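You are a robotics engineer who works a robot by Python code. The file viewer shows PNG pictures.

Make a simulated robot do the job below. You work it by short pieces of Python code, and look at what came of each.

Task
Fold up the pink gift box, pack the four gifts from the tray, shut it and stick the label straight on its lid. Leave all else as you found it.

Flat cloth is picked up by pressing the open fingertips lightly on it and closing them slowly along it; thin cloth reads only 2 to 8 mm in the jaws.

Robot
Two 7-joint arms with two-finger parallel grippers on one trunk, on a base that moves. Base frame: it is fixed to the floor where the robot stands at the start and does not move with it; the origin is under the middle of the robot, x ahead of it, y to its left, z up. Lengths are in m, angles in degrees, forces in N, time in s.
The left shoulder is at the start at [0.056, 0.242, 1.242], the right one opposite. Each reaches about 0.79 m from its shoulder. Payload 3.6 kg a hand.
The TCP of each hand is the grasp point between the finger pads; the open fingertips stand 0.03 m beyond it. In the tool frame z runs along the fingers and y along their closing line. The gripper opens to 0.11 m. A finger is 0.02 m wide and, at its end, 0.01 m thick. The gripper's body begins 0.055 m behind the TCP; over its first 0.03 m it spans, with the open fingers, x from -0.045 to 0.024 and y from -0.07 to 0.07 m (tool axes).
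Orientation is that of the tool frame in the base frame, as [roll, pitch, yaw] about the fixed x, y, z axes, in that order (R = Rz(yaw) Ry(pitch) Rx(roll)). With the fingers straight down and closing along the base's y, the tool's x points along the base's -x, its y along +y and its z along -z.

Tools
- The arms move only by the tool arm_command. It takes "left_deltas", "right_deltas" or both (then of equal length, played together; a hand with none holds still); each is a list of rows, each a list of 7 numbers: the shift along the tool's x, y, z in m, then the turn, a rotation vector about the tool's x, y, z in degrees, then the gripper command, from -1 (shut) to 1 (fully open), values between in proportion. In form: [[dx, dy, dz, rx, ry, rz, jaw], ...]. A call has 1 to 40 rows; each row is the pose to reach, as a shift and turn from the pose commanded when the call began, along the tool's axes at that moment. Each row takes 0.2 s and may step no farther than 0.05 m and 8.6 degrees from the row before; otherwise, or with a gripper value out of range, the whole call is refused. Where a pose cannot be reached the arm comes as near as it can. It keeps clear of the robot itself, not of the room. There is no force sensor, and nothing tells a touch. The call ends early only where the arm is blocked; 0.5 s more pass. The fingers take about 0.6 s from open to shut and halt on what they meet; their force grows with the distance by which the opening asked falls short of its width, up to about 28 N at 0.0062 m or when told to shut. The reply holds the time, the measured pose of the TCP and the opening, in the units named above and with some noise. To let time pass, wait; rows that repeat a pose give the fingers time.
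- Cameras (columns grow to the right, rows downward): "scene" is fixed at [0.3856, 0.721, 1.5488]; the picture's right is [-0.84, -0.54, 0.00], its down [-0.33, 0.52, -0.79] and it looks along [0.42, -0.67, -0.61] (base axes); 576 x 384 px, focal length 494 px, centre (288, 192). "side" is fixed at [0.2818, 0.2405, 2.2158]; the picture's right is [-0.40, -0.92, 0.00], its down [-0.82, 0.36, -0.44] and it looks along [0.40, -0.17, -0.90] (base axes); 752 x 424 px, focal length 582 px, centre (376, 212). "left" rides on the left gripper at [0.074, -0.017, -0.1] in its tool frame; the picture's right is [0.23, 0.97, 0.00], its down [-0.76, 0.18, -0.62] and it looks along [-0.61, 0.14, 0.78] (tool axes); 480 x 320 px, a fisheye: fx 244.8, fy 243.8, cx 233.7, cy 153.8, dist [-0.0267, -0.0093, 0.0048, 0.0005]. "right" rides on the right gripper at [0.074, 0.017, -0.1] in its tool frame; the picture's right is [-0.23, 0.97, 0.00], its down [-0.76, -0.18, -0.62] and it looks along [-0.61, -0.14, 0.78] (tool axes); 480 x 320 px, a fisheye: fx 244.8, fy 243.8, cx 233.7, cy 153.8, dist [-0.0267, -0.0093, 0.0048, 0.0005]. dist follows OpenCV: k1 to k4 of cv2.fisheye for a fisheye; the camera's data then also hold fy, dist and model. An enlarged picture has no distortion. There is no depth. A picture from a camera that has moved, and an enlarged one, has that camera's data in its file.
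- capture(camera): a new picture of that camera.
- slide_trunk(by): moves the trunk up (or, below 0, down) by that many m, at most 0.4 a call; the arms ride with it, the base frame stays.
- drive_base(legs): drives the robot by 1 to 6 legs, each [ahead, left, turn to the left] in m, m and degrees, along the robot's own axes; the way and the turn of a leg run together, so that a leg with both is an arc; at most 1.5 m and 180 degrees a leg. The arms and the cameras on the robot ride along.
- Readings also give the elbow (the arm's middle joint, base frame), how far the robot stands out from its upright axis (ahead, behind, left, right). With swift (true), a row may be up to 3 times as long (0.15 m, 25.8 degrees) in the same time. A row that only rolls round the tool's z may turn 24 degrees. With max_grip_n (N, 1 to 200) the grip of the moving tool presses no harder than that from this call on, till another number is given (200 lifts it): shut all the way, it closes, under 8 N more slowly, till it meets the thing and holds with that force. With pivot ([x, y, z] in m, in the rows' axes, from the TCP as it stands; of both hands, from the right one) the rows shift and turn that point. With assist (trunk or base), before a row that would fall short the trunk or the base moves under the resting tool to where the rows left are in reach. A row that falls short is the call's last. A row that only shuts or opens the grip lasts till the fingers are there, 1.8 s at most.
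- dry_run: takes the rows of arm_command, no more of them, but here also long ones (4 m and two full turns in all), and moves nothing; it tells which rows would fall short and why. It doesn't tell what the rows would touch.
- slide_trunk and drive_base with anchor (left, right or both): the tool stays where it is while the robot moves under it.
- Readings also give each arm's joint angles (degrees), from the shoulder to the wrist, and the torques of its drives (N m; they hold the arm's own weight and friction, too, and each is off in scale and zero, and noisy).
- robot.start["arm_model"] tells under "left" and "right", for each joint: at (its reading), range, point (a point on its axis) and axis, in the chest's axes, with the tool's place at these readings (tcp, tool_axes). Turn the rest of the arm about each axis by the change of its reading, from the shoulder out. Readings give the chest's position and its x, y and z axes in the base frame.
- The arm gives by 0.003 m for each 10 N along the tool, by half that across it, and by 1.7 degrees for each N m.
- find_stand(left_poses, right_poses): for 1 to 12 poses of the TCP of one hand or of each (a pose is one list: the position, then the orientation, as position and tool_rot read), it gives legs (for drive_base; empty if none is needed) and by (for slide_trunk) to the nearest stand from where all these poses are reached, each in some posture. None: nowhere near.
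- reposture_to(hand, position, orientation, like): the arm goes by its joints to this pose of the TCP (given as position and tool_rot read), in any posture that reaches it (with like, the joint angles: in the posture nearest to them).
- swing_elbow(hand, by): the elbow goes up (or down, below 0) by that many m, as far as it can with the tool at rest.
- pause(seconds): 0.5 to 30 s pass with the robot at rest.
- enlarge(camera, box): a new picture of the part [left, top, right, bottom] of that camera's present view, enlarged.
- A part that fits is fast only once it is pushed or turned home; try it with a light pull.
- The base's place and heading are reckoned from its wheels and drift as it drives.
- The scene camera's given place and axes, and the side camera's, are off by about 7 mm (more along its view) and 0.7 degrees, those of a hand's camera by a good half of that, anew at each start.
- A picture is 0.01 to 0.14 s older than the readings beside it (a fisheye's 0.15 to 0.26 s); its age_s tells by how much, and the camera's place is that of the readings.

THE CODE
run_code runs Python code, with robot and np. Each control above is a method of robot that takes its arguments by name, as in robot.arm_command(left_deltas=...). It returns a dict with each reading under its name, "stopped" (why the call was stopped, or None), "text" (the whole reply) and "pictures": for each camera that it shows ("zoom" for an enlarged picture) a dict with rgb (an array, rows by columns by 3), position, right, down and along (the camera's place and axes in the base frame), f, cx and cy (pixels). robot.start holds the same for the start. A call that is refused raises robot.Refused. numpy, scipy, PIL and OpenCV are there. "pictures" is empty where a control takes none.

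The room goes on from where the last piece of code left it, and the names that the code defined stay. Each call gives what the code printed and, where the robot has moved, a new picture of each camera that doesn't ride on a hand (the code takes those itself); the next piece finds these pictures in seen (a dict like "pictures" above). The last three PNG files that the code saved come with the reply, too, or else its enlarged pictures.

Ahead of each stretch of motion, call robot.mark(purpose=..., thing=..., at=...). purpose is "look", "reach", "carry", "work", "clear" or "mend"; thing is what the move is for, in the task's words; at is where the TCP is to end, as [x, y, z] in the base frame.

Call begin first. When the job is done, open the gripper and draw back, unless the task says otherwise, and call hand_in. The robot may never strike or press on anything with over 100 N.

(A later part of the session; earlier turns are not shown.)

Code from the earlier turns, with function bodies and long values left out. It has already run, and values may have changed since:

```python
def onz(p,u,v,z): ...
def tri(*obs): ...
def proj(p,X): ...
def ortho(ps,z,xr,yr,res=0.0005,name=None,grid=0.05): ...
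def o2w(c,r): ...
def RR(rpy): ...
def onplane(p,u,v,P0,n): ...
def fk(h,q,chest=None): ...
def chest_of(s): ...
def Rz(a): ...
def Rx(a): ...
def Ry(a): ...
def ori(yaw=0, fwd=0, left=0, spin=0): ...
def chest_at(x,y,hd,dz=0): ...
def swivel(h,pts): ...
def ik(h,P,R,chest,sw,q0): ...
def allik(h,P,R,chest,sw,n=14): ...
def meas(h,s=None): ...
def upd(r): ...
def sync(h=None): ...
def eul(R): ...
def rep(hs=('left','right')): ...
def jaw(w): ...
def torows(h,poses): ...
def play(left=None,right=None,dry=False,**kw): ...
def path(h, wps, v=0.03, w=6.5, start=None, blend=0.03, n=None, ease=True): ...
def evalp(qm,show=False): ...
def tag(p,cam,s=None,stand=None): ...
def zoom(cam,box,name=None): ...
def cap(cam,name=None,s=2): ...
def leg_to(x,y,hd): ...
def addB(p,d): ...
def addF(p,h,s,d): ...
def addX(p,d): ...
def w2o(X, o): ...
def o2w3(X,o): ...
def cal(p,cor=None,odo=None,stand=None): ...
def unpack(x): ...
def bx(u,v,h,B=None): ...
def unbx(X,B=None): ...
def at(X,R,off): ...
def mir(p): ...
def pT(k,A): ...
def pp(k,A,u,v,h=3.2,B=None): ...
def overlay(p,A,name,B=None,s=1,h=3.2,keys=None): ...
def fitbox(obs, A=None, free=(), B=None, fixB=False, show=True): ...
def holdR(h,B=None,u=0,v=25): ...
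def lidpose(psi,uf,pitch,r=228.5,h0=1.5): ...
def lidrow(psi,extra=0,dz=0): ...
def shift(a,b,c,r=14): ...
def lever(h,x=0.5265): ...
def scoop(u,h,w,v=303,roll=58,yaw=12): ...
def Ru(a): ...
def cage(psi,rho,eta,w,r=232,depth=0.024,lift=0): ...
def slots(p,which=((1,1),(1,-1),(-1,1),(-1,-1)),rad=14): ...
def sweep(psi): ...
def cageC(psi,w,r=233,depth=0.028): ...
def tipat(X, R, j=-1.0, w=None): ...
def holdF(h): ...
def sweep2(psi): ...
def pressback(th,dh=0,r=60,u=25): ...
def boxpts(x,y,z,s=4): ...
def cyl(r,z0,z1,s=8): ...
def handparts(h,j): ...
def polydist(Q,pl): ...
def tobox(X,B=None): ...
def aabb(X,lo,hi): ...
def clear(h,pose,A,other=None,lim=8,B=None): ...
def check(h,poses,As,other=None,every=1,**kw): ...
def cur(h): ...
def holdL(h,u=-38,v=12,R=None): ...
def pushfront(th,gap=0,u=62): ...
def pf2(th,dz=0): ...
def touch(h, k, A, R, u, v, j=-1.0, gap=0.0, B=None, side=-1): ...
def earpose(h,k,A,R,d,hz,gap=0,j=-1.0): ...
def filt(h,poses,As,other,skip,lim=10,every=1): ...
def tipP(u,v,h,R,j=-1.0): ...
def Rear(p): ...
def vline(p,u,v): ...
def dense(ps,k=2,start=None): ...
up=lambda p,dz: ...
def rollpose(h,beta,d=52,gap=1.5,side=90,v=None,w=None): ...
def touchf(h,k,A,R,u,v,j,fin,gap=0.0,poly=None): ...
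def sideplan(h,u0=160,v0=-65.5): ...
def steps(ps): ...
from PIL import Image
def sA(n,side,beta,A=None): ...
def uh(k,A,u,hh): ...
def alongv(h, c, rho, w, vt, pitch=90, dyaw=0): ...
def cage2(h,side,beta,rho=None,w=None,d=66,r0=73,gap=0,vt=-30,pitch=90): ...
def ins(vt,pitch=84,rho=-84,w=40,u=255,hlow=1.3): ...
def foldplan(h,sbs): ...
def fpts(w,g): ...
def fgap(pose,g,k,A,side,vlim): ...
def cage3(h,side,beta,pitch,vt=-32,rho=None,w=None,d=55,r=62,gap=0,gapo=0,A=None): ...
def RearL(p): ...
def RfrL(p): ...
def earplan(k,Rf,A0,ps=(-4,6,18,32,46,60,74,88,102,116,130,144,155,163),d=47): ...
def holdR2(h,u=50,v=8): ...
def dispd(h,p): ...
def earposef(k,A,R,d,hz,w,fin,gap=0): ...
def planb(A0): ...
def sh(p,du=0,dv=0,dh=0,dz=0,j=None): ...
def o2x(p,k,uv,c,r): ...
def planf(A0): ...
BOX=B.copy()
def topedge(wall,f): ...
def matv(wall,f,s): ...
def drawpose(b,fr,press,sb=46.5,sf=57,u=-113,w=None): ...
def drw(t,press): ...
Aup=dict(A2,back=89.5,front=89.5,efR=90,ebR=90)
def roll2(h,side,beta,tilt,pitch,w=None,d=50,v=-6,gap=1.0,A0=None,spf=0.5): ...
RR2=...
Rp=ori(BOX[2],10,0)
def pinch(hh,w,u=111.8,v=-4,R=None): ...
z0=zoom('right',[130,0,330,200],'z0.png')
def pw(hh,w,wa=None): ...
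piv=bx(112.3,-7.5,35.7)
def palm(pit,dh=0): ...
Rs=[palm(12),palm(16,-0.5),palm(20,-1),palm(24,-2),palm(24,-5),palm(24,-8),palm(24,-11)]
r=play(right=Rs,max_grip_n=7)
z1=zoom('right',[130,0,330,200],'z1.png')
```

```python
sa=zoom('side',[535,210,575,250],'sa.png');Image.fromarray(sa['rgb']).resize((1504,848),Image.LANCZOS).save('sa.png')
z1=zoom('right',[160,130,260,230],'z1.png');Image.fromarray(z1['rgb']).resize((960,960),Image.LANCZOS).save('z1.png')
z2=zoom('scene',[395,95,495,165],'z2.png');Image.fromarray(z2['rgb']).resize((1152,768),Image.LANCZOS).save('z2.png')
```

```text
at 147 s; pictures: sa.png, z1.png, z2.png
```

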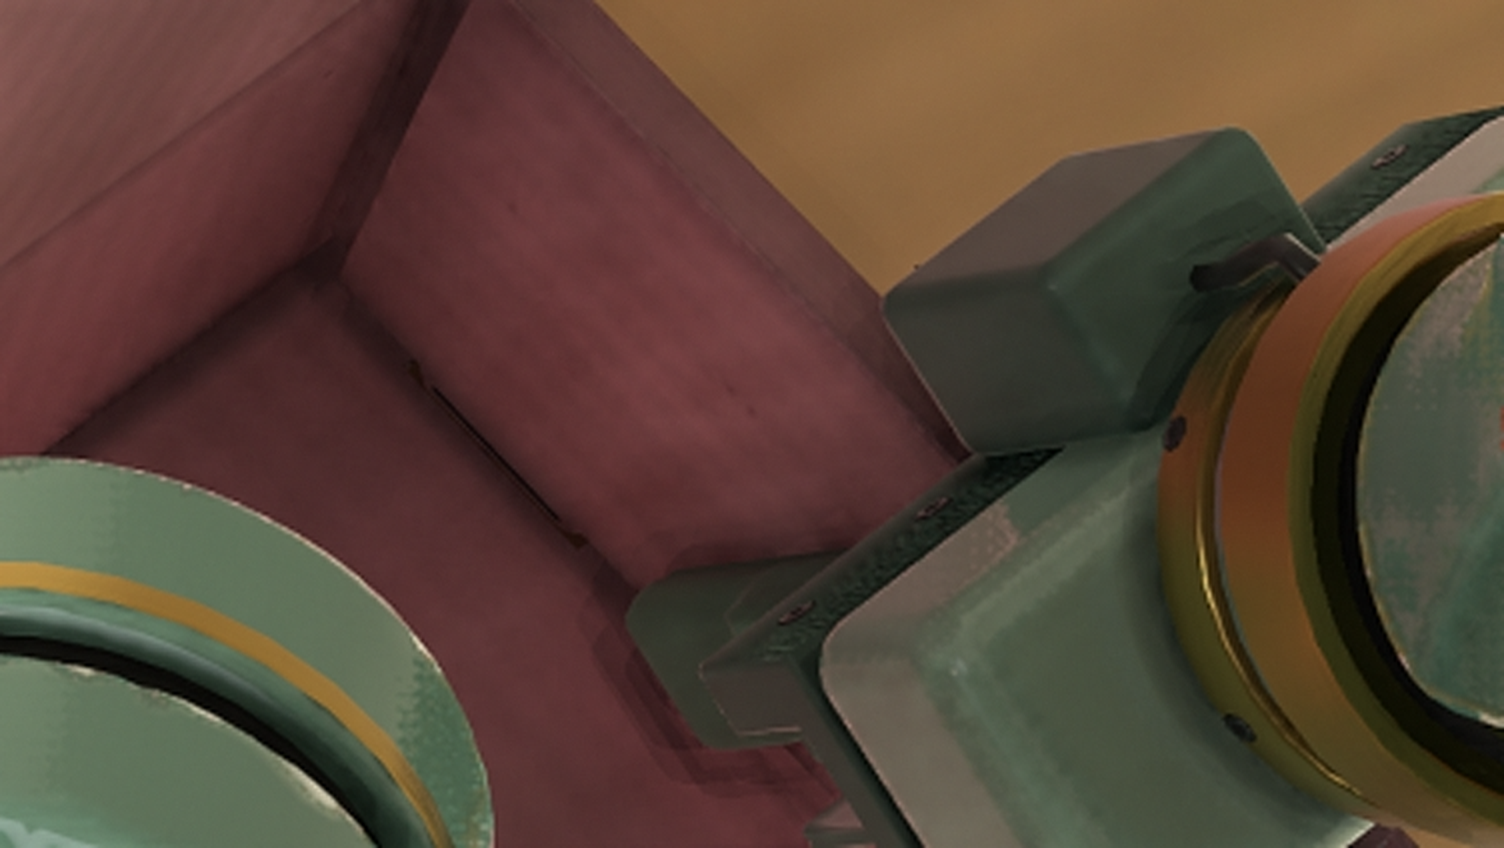

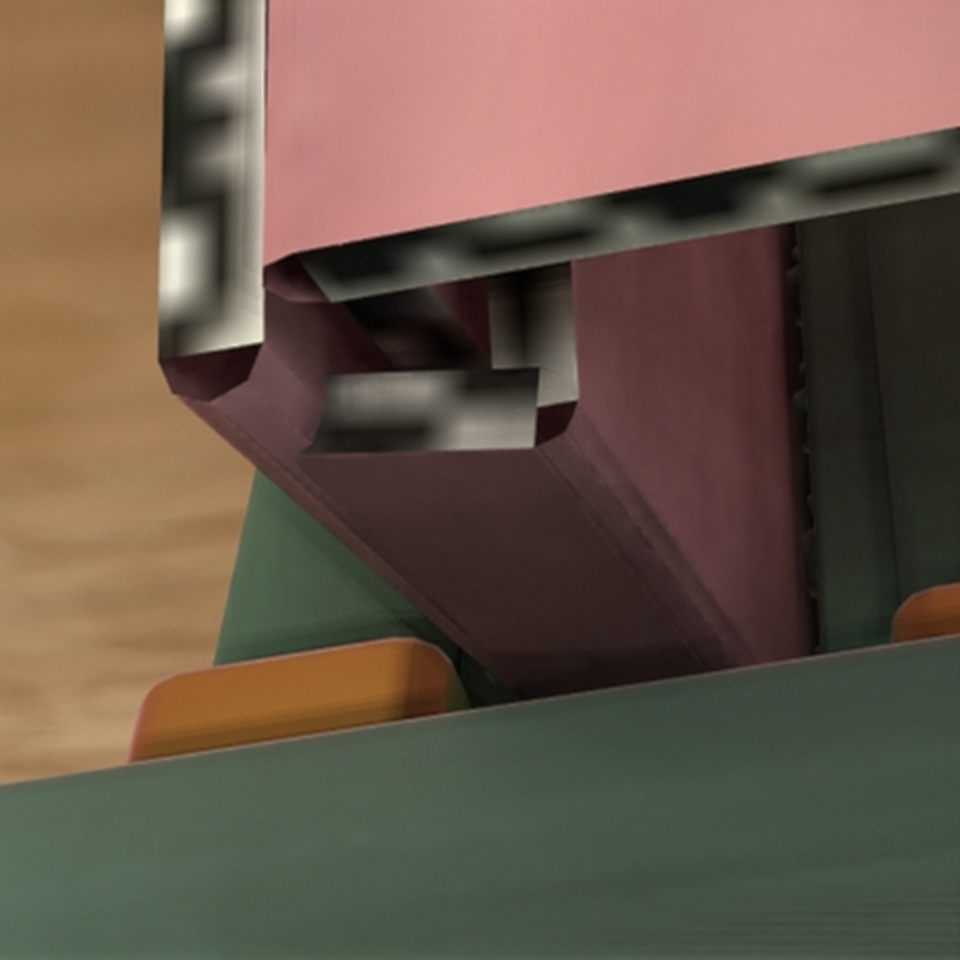

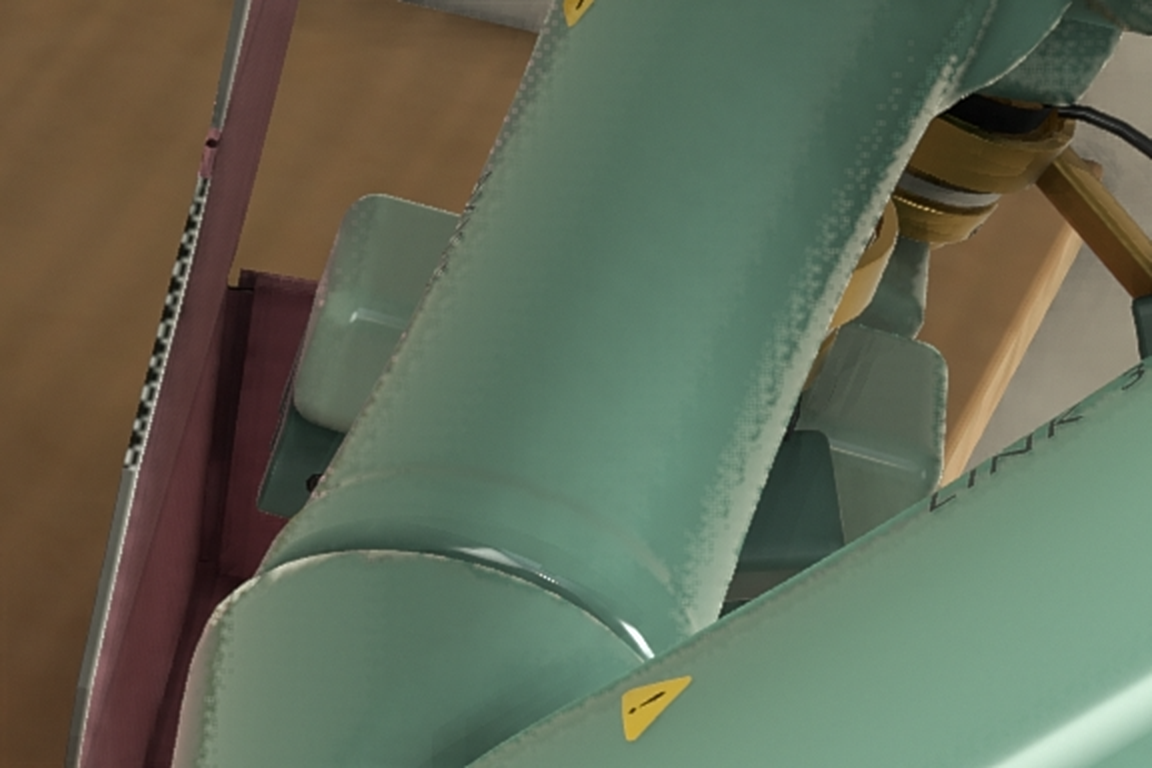

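```python
Rs=[palm(26,-12),palm(28,-13),palm(28,-15)]
robot.mark(purpose='work',thing='right inner wall of the pink gift box',at=[float(x) for x in Rs[-1][0]])
r=play(right=Rs,max_grip_n=9);print(r['text']);rep()
P,R=meas('right');print(unbx(P+R@[0,0,0.03]).round(1),unbx(P+R@[0.024,0,-0.055]).round(1))
sa=zoom('side',[535,210,575,250],'sa.png');Image.fromarray(sa['rgb']).resize((1504,848),Image.LANCZOS).save('sa.png')
z1=zoom('right',[160,130,260,230],'z1.png');Image.fromarray(z1['rgb']).resize((960,960),Image.LANCZOS).save('z1.png')
```

```text
time_s: 147.7
left_position: [0.5804, -0.1785, 0.9619]
left_tool_rot: [172.4, 0.1, 103.8]
left_opening: 0.0295
left_joint angles: [35.1, 32.4, -55.0, 122.6, 94.6, -142.5, 64.0]
left_joint torques: [4.72, 2.48, -0.31, 1.06, 0.58, 0.41, 0.02]
left_elbow: [0.5216, 0.0938, 1.0741]
right_position: [0.6191, -0.3975, 0.9002]
right_tool_rot: [-179.6, 25.8, -166.4]
right_opening: 0.0094
right_joint angles: [26.1, 9.8, -42.4, 95.0, 46.4, -95.3, 39.4]
right_joint torques: [-2.0, 2.43, -1.74, -1.64, 0.62, -1.14, -0.22]
right_elbow: [0.2737, -0.5234, 1.0214]
right joints allow a turn about the tool's z of: [70.0, -280.0]
trunk travel left (down, up): [-0.417, 0.347]
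robot x, y, heading: [0.1998, -0.2009, -19.9]
stands out: [0.491, 0.305, 0.462, 0.344]
chest position: [0.2192, -0.2095, 1.3019]
chest axes: [[0.9379, -0.3412, -0.0626], [0.3419, 0.9397, -0.0003], [0.059, -0.0211, 0.998]]
left P [ 0.5804 -0.1785  0.9619] err mm [2.3 1.3 7.5] rot err [ 0.1 -0.7 -0. ] open 0.0295 
    q [  35.   32.  -55.  123.   95. -142.   64.] elb [0.5216, 0.0938, 1.0741] tq [4.72, 2.48, -0.31, 1.06, 0.58, 0.41, 0.02]
right P [ 0.6191 -0.3975  0.9002] err mm [ 0.1  2.1 10.7] rot err [-0.9  2.1 -0.4] open 0.0094 
    q [ 26.  10. -42.  95.  46. -95.  39.] elb [0.2737, -0.5234, 1.0214] tq [-2.0, 2.43, -1.74, -1.64, 0.62, -1.14, -0.22]
[110.5   1.5  13.2] [109.7 -57.1  79.3]
at 148 s; pictures: scene, side, sa.png, z1.png
```

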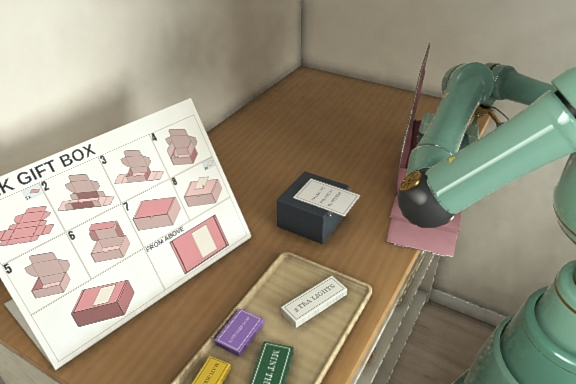

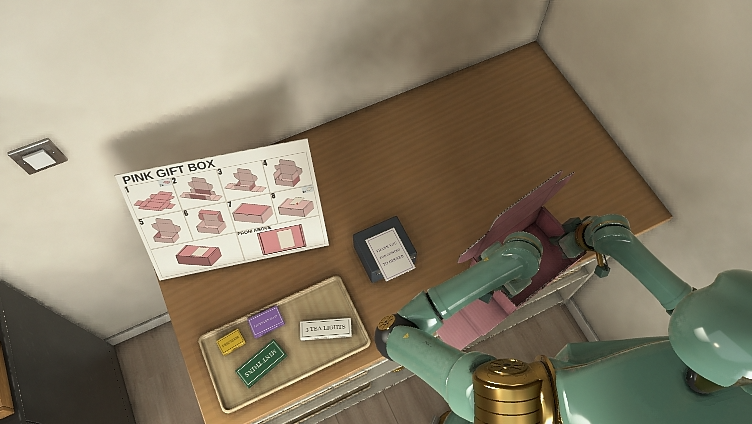

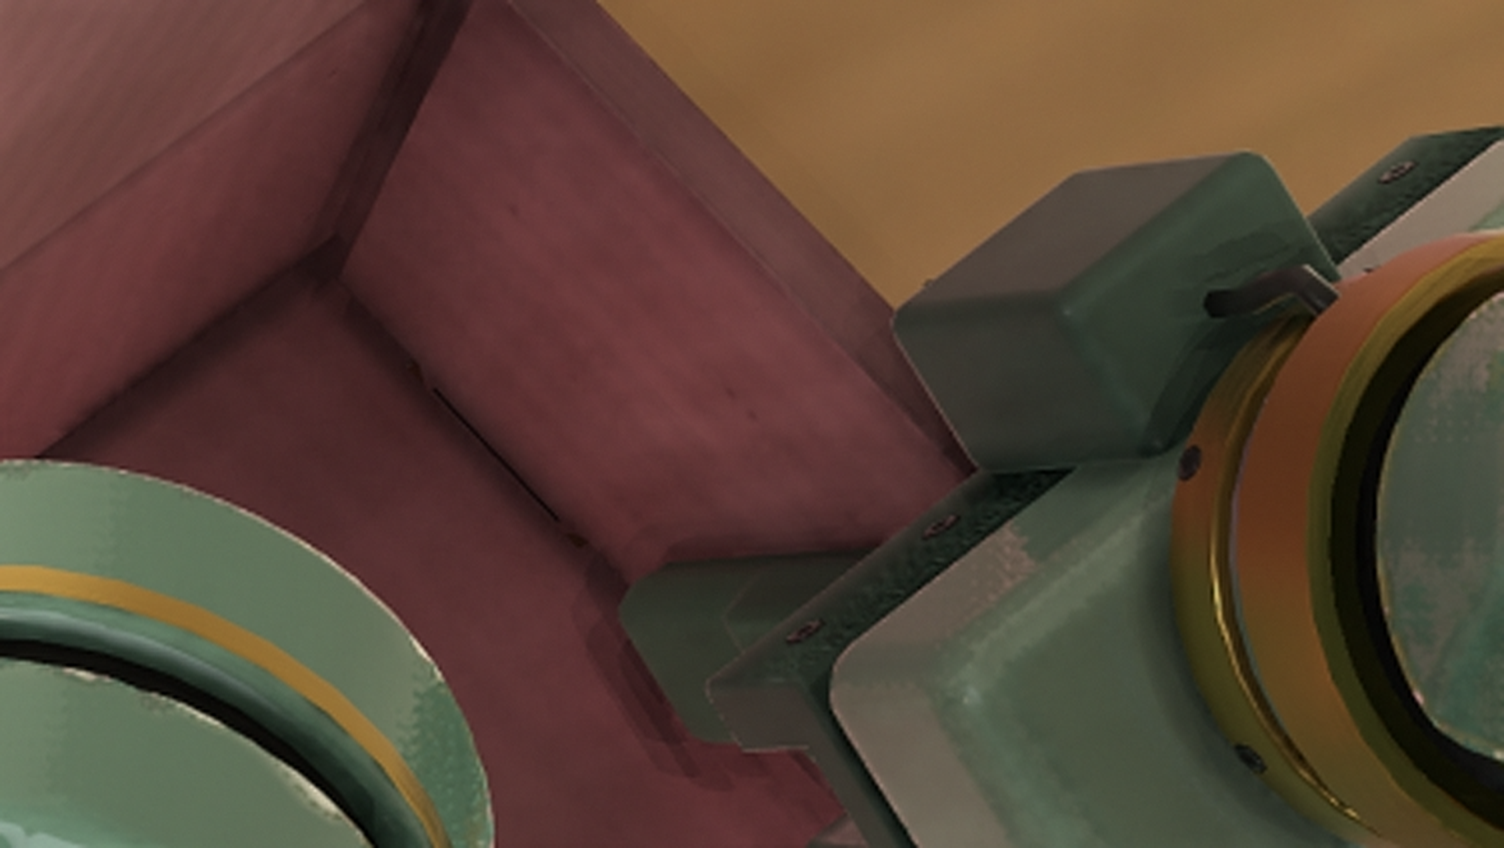

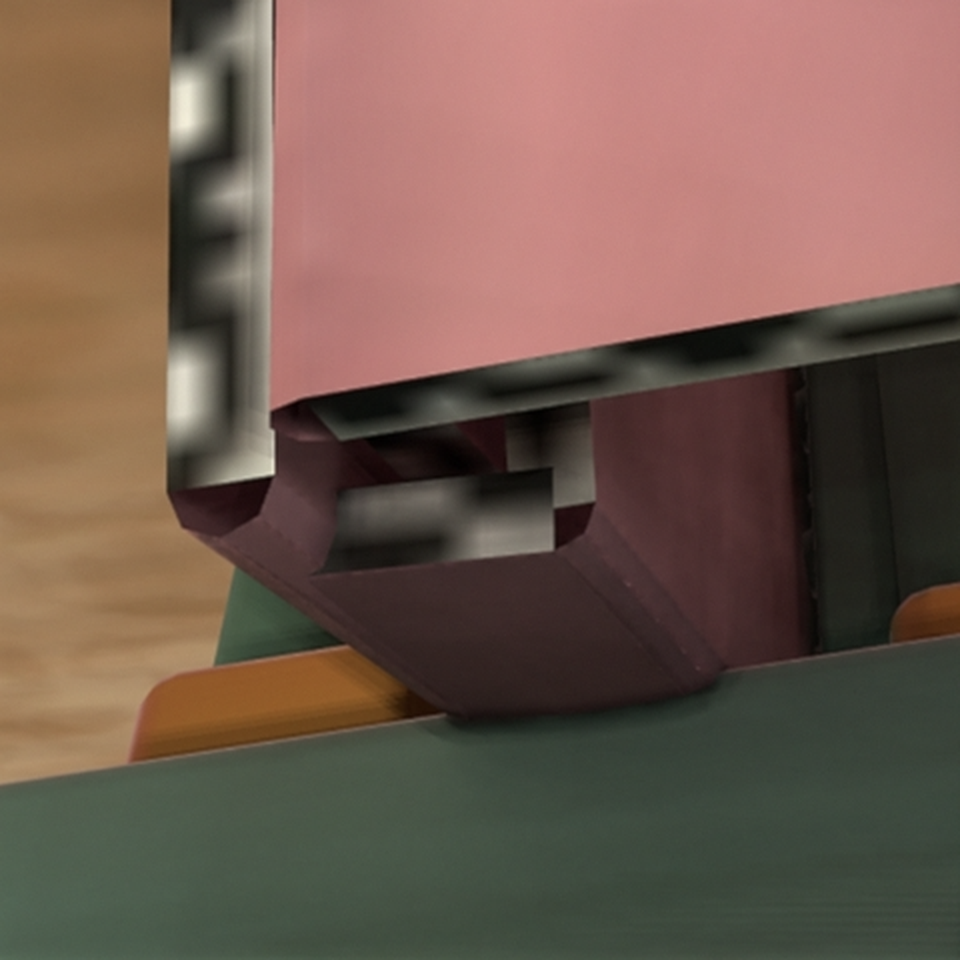

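```python
p0=cur('right');tip0=p0[0]+p0[1]@[0,0,0.03]
def palm2(roll,dh=0):
    R=ori(BOX[2],28,-roll);return at(tip0+bx(0.58*roll,0,dh)-bx(0,0,0),R,[0,0,0.03]),R,-1.0
Rs=[palm2(2,0.5),palm2(4.5,0.5),palm2(7,0)]
r=play(right=Rs);rep()
P,R=meas('right');print(unbx(P+R@[0,0,0.03]).round(1),unbx(P+R@[0.024,0,-0.055]).round(1))
sa=zoom('side',[535,210,575,250],'sa.png');Image.fromarray(sa['rgb']).resize((1504,848),Image.LANCZOS).save('sa.png')
z1=zoom('right',[160,130,260,230],'z1.png');Image.fromarray(z1['rgb']).resize((960,960),Image.LANCZOS).save('z1.png')
```

```text
left P [ 0.5804 -0.1785  0.9618] err mm [2.3 1.3 7.4] rot err [ 0.1 -0.8 -0. ] open 0.0295 
    q [  35.   32.  -55.  123.   94. -142.   64.] elb [0.5185, 0.0955, 1.0733] tq [4.54, 2.03, -0.96, 1.68, 0.87, 0.67, 0.05]
right P [ 0.6193 -0.3975  0.8989] err mm [0.1 2.9 9.6] rot err [1.7 2.4 1.6] open 0.013 
    q [ 26.  10. -44.  96.  43. -96.  38.] elb [0.2735, -0.5225, 1.0246] tq [-1.97, 2.08, -2.23, -1.21, -0.28, -0.84, 0.3]
[112.1   1.9  12.1] [108.5 -57.2  77.6]
at 149 s; pictures: scene, side, sa.png, z1.png
```

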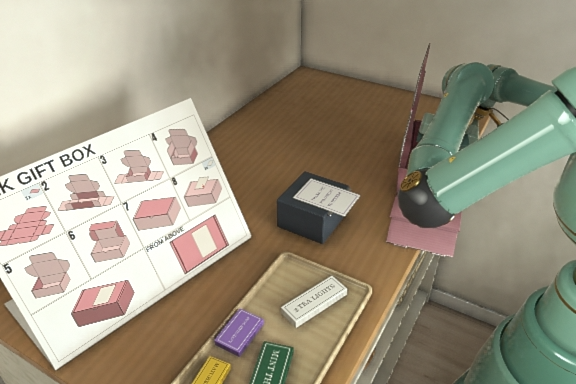

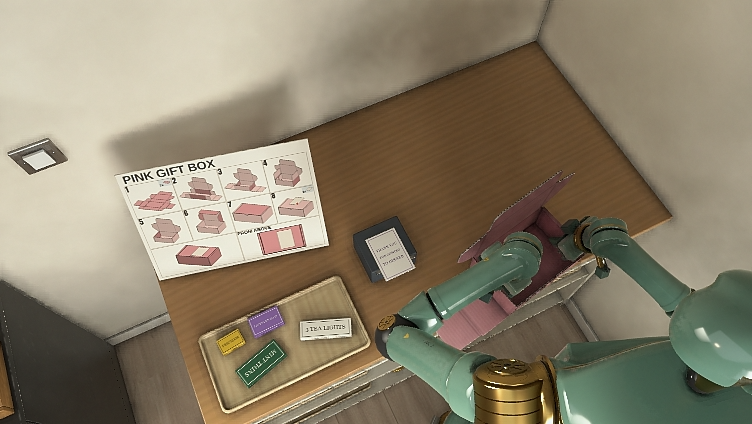

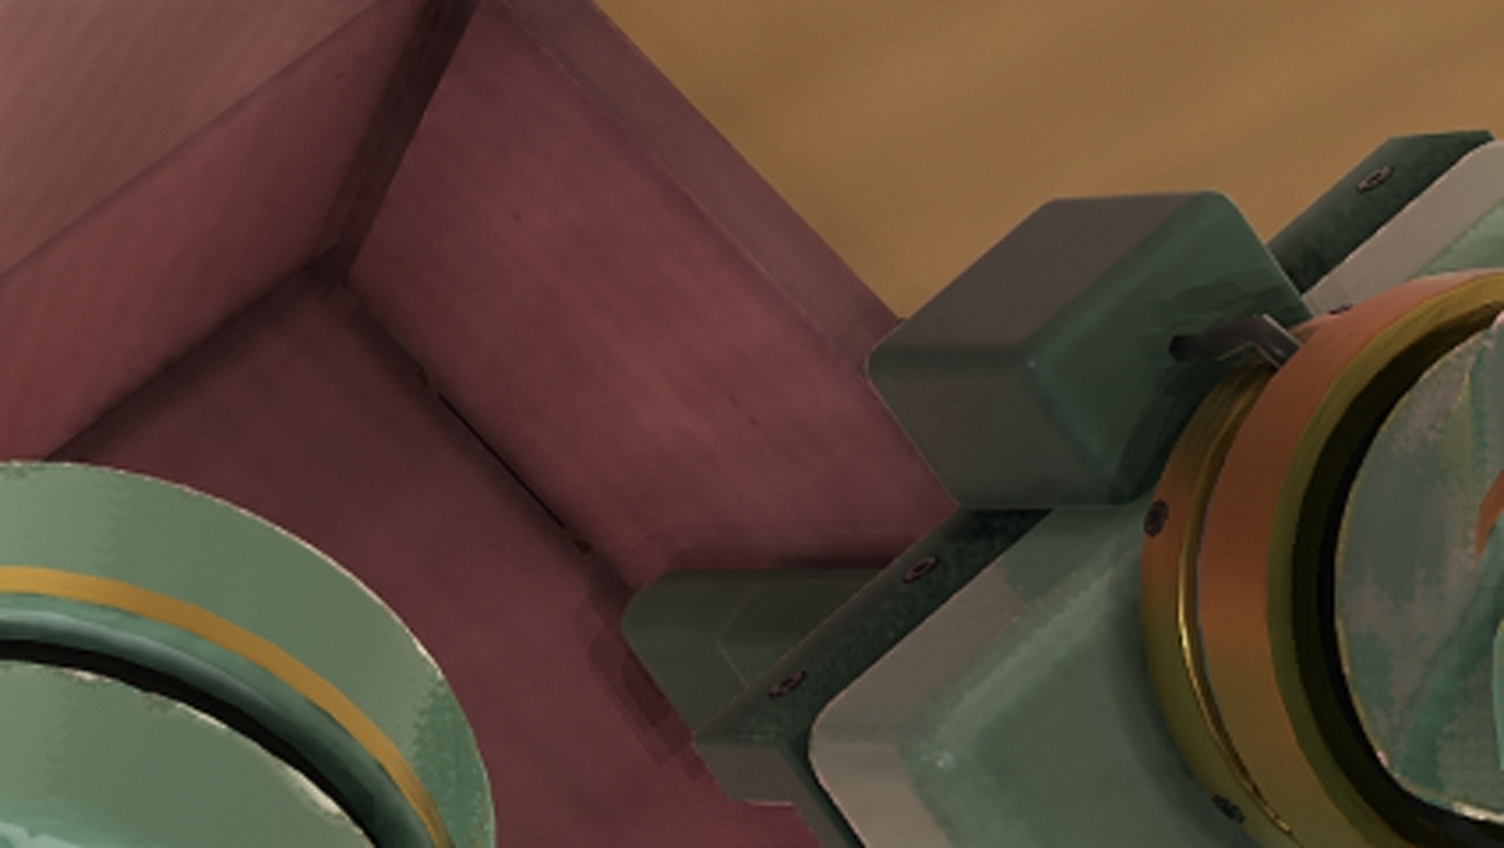

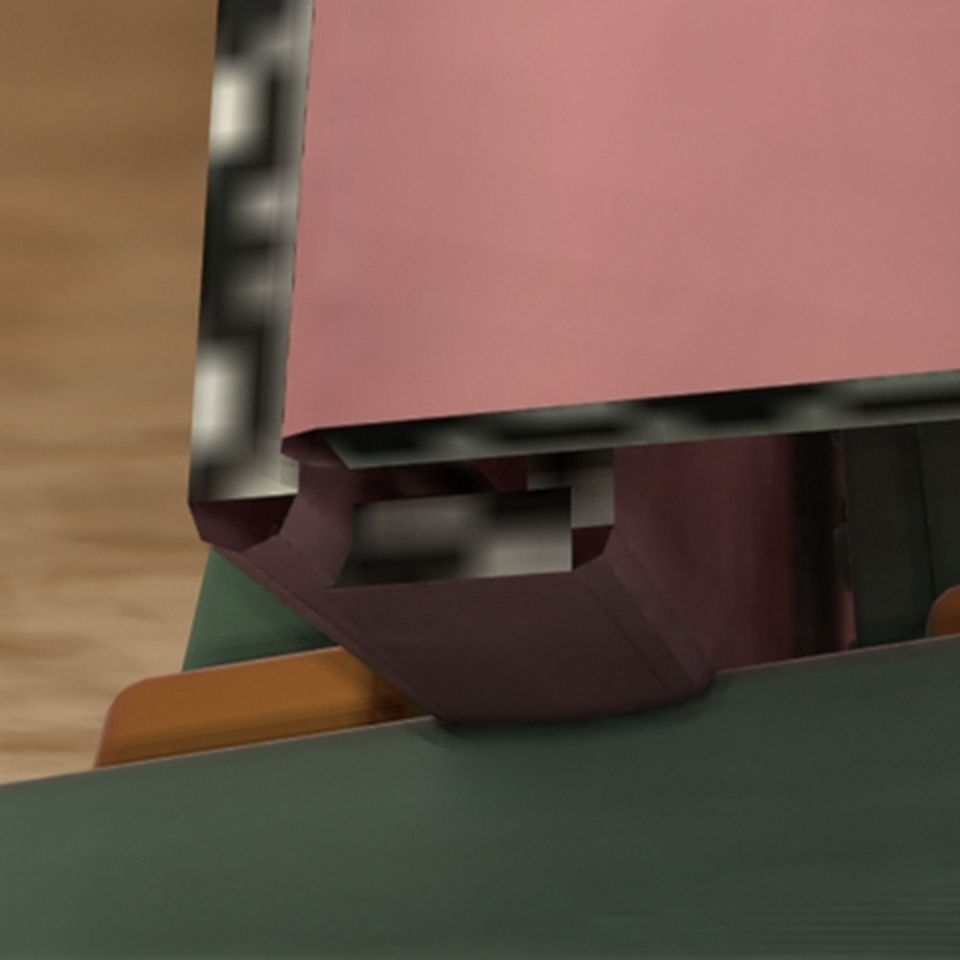

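```python
def stradR(w,hh,pit=6,roll=3,uo=117.6,v=0):
    R=ori(BOX[2],pit,-roll);return at(bx(uo,v,hh),R,[0,-w/2000,0.03]),R,jaw(w/1000)
a=palm2(6,7);b=stradR(22,17,22,4,uo=120);c=stradR(40,17,16,3,uo=119.5)
robot.mark(purpose='clear',thing='right inner wall of the pink gift box',at=[float(x) for x in c[0]])
r=play(right=[(a[0],a[1],jaw(0.016)),b,c],max_grip_n=200);rep()
sa=zoom('side',[525,200,605,280],'sa.png');Image.fromarray(sa['rgb']).resize((1504,848),Image.LANCZOS).save('sa.png')
cr=cap('right','cr.png');overlay(cr,dict(Aup,sideR=90,spR=90,inR=90),'cr2.png',s=2)
```

```text
left P [ 0.58   -0.1793  0.9625] err mm [1.9 0.5 8.1] rot err [ 0.1 -0.7 -0. ] open 0.0295 
    q [  35.   32.  -55.  123.   95. -142.   64.] elb [0.5223, 0.0939, 1.0773] tq [5.25, 2.57, -0.41, 1.41, 0.72, 0.23, 0.05]
right P [ 0.6171 -0.3839  0.9037] err mm [-2.3  0.9 -1.1] rot err [ 0.1 -0.2  0. ] open 0.0401 
    q [  29.    2.  -41.   90.   50. -112.   45.] elb [0.2995, -0.4905, 1.027] tq [14.28, -4.51, 2.01, 4.4, -0.23, -0.02, 0.04]
at 150 s; pictures: scene, side, sa.png, cr.png, cr2.png
```

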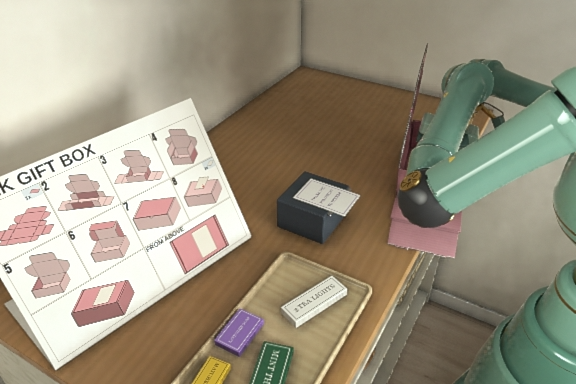

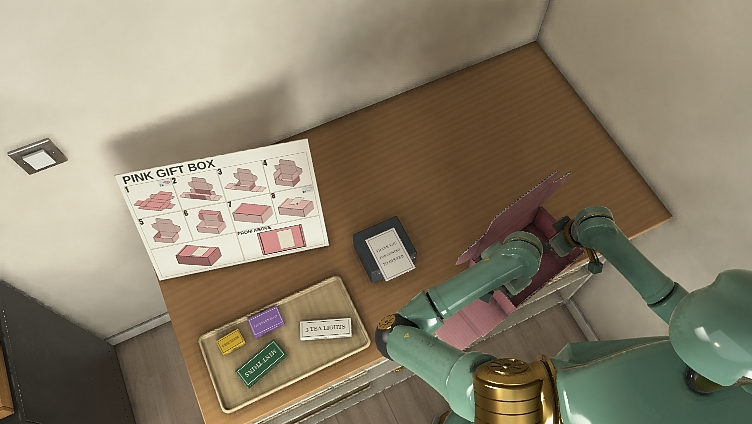

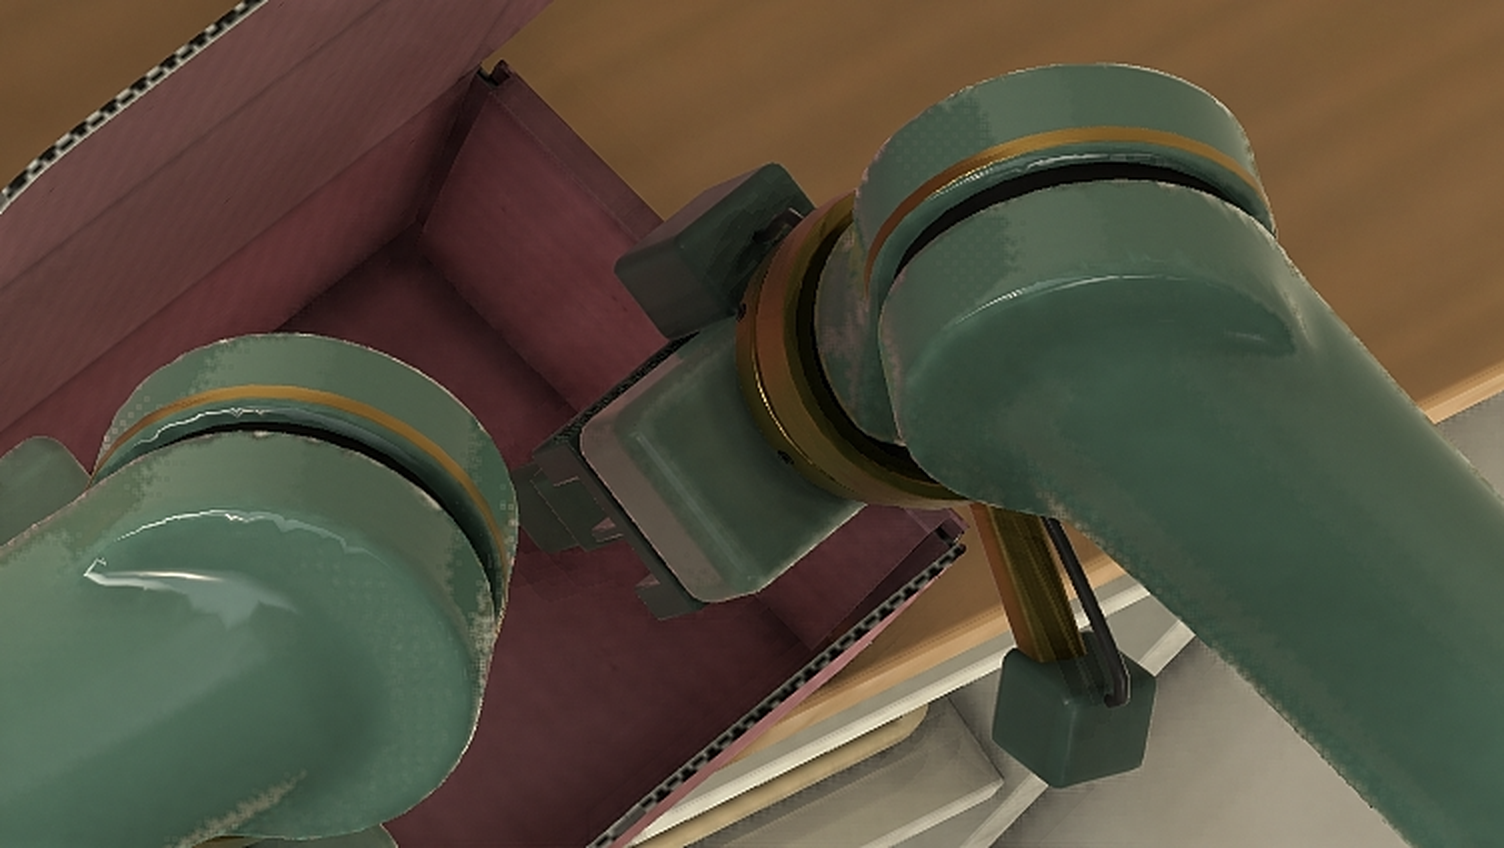

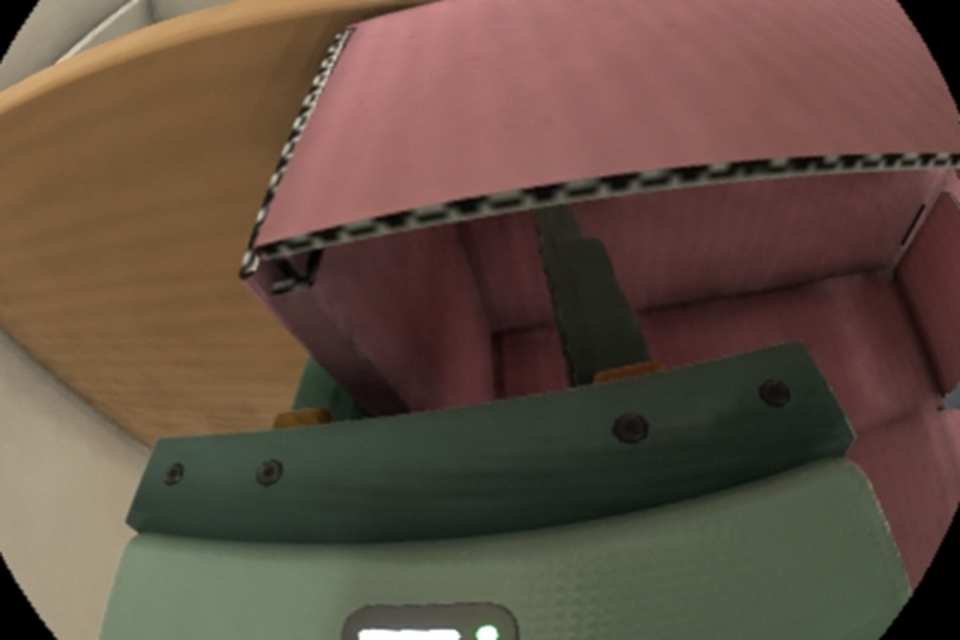

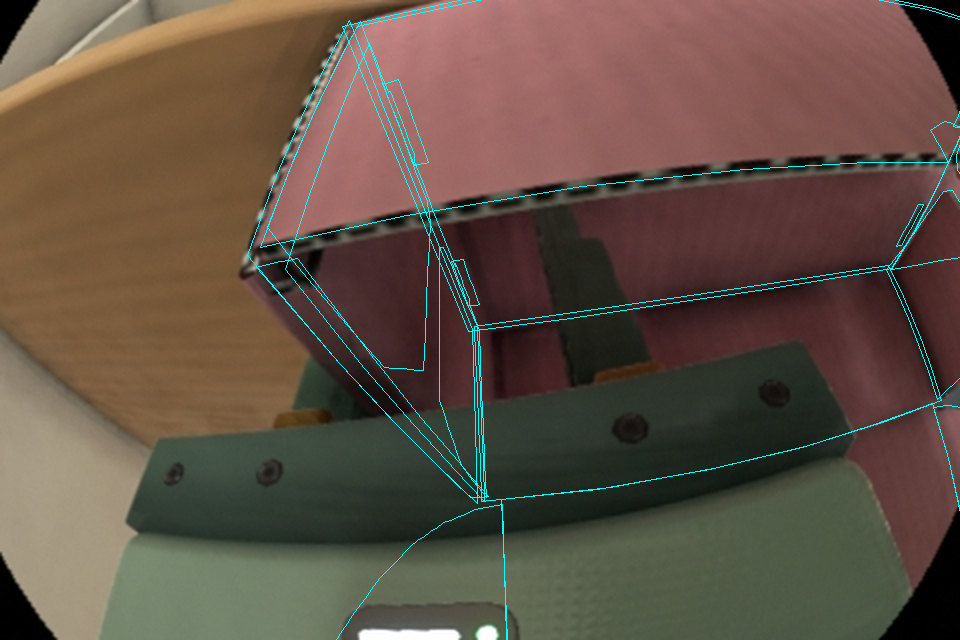

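```python
sa=zoom('side',[535,210,575,250],'sa.png');Image.fromarray(np.clip(sa['rgb']*1.6,0,255).astype(np.uint8)).resize((1504,848),Image.LANCZOS).save('sa.png')
z1=zoom('right',[200,90,290,180],'z1.png');Image.fromarray(np.clip(z1['rgb']*1.6,0,255).astype(np.uint8)).resize((960,960),Image.LANCZOS).save('z1.png')
sb=zoom('side',[560,238,600,278],'sb.png');Image.fromarray(np.clip(sb['rgb']*1.6,0,255).astype(np.uint8)).resize((1504,848),Image.LANCZOS).save('sb.png')
```

```text
at 150 s; pictures: sa.png, z1.png, sb.png
```

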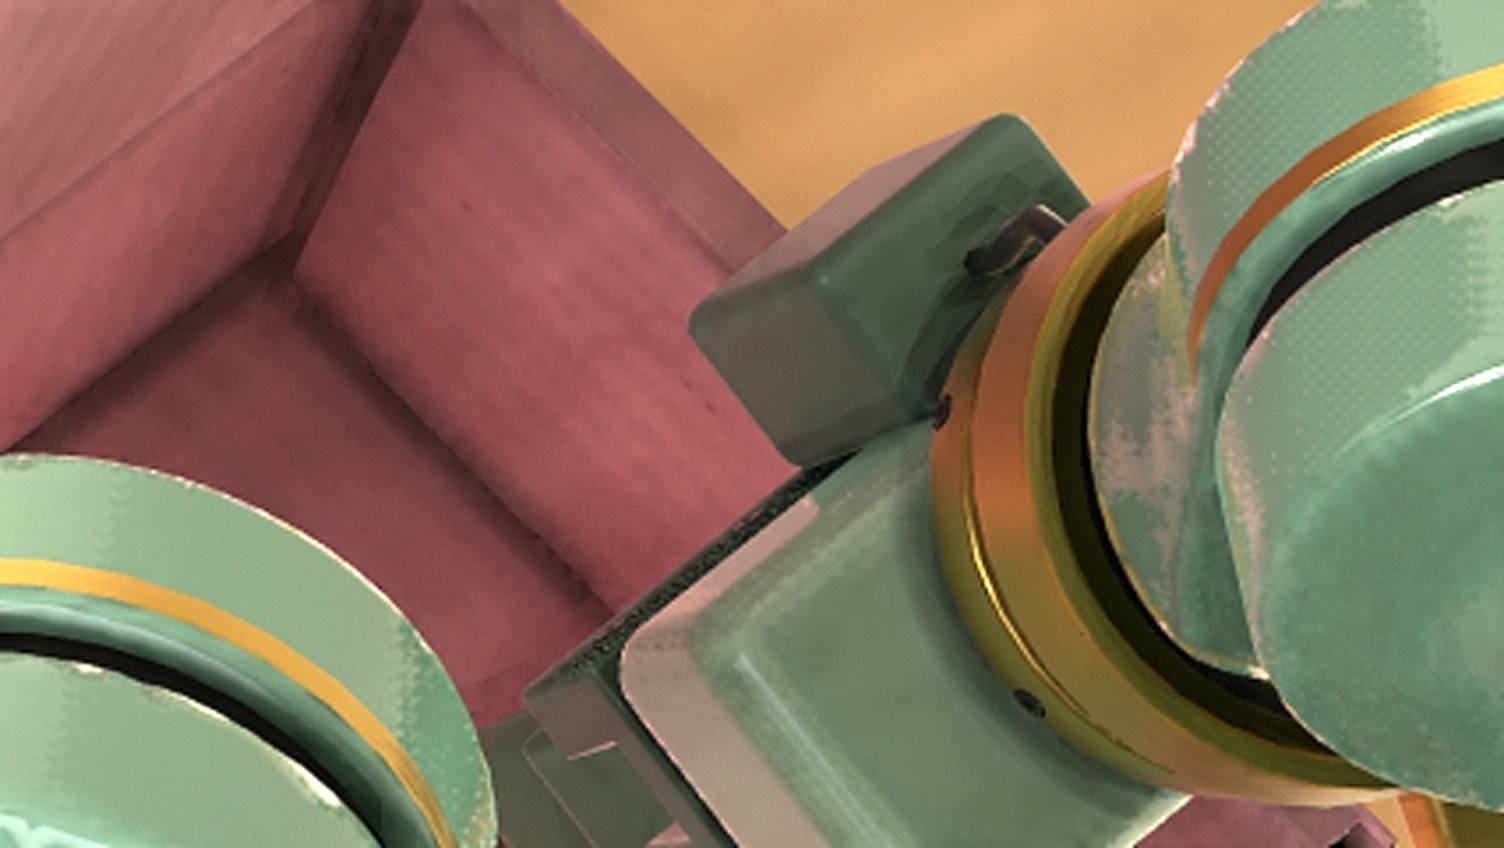

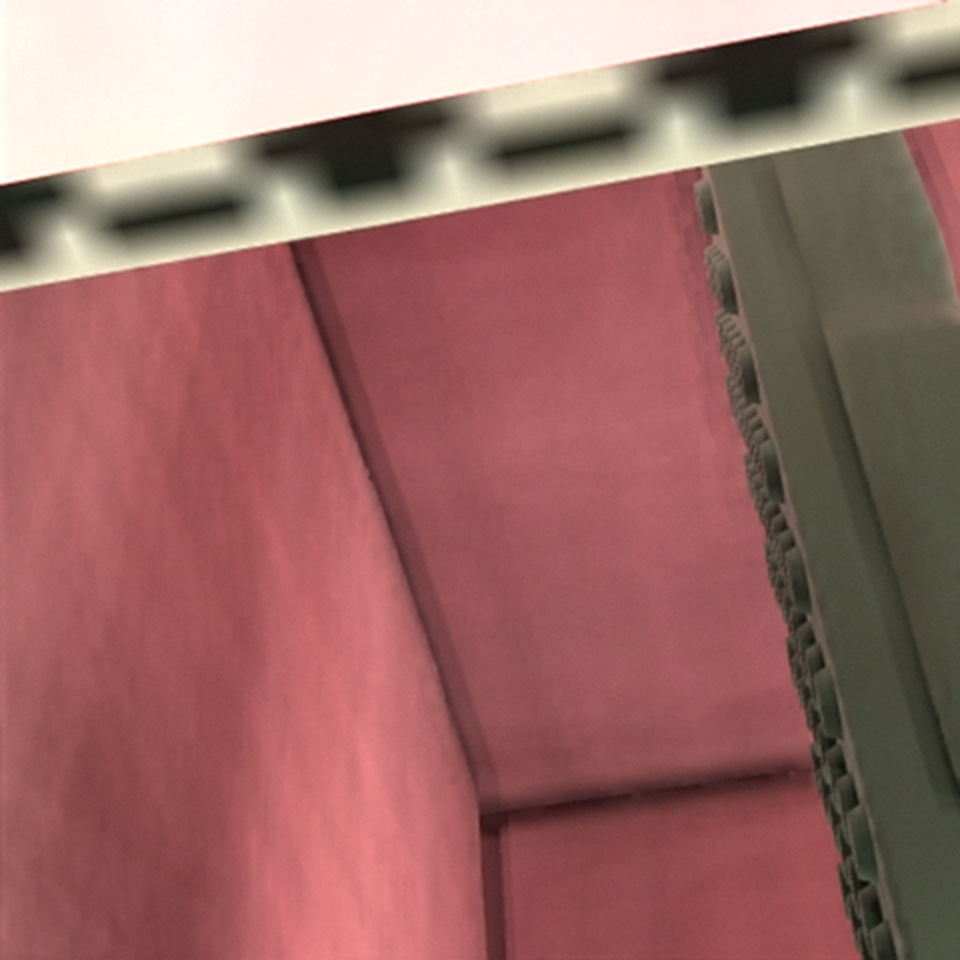

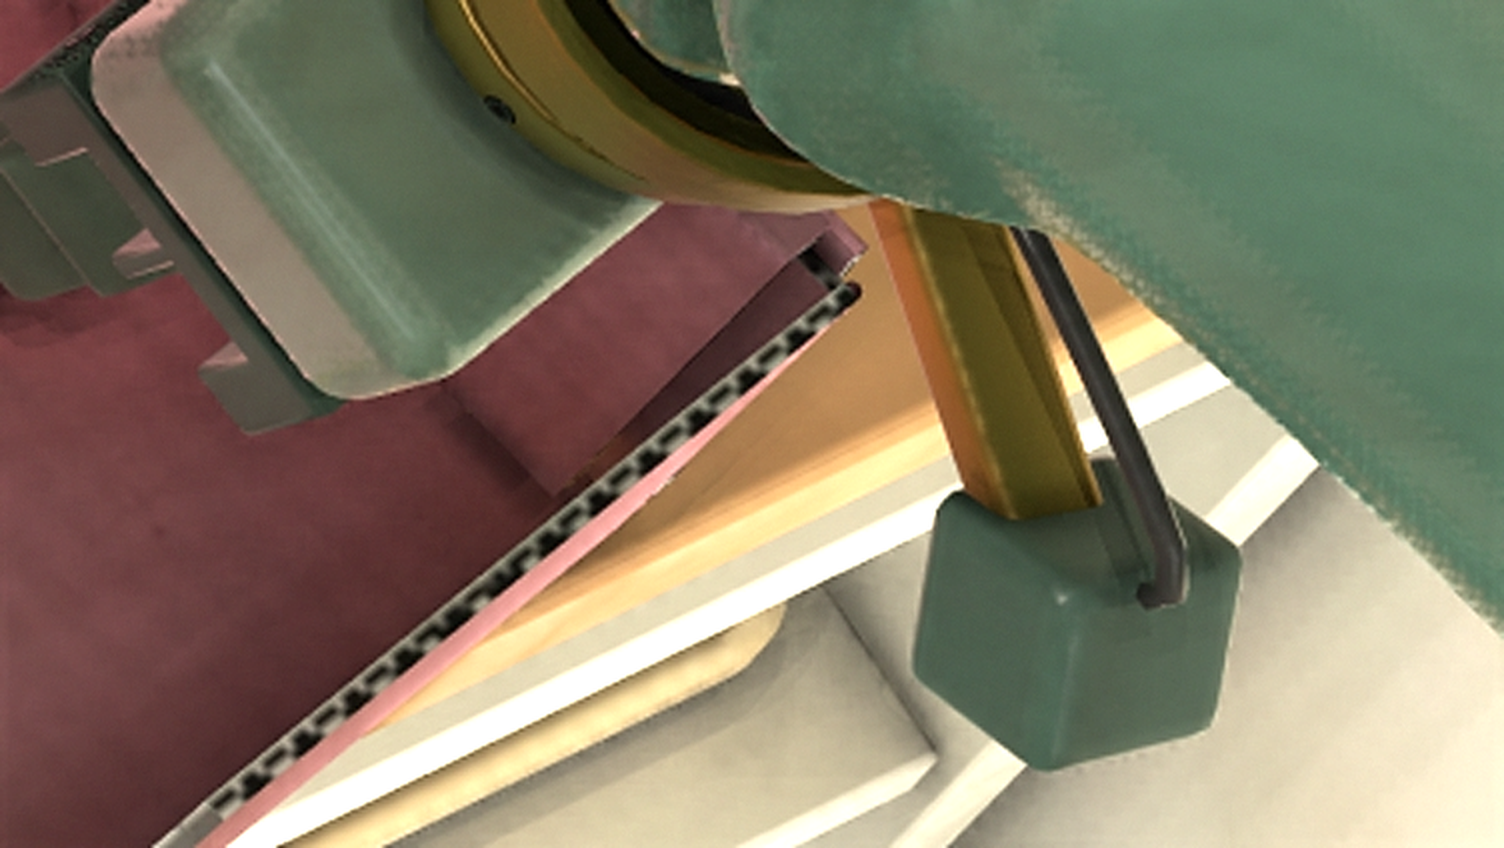

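```python
ANG=dict(Aup,sideR=90,spR=89,inR=91,efL=87,ebL=86)
sa=zoom('side',[410,135,650,365],'sa.png');sc=zoom('scene',[360,180,480,260],'sc.png');cl=cap('left','cl.png')
overlay(sa,ANG,'sa.png',s=2);overlay(sc,ANG,'sc.png',s=2,keys=['base','sideL','spL','inL']);overlay(cl,ANG,'cl.png',s=2)
```

```text
at 150 s; pictures: sa.png, sc.png, cl.png
```

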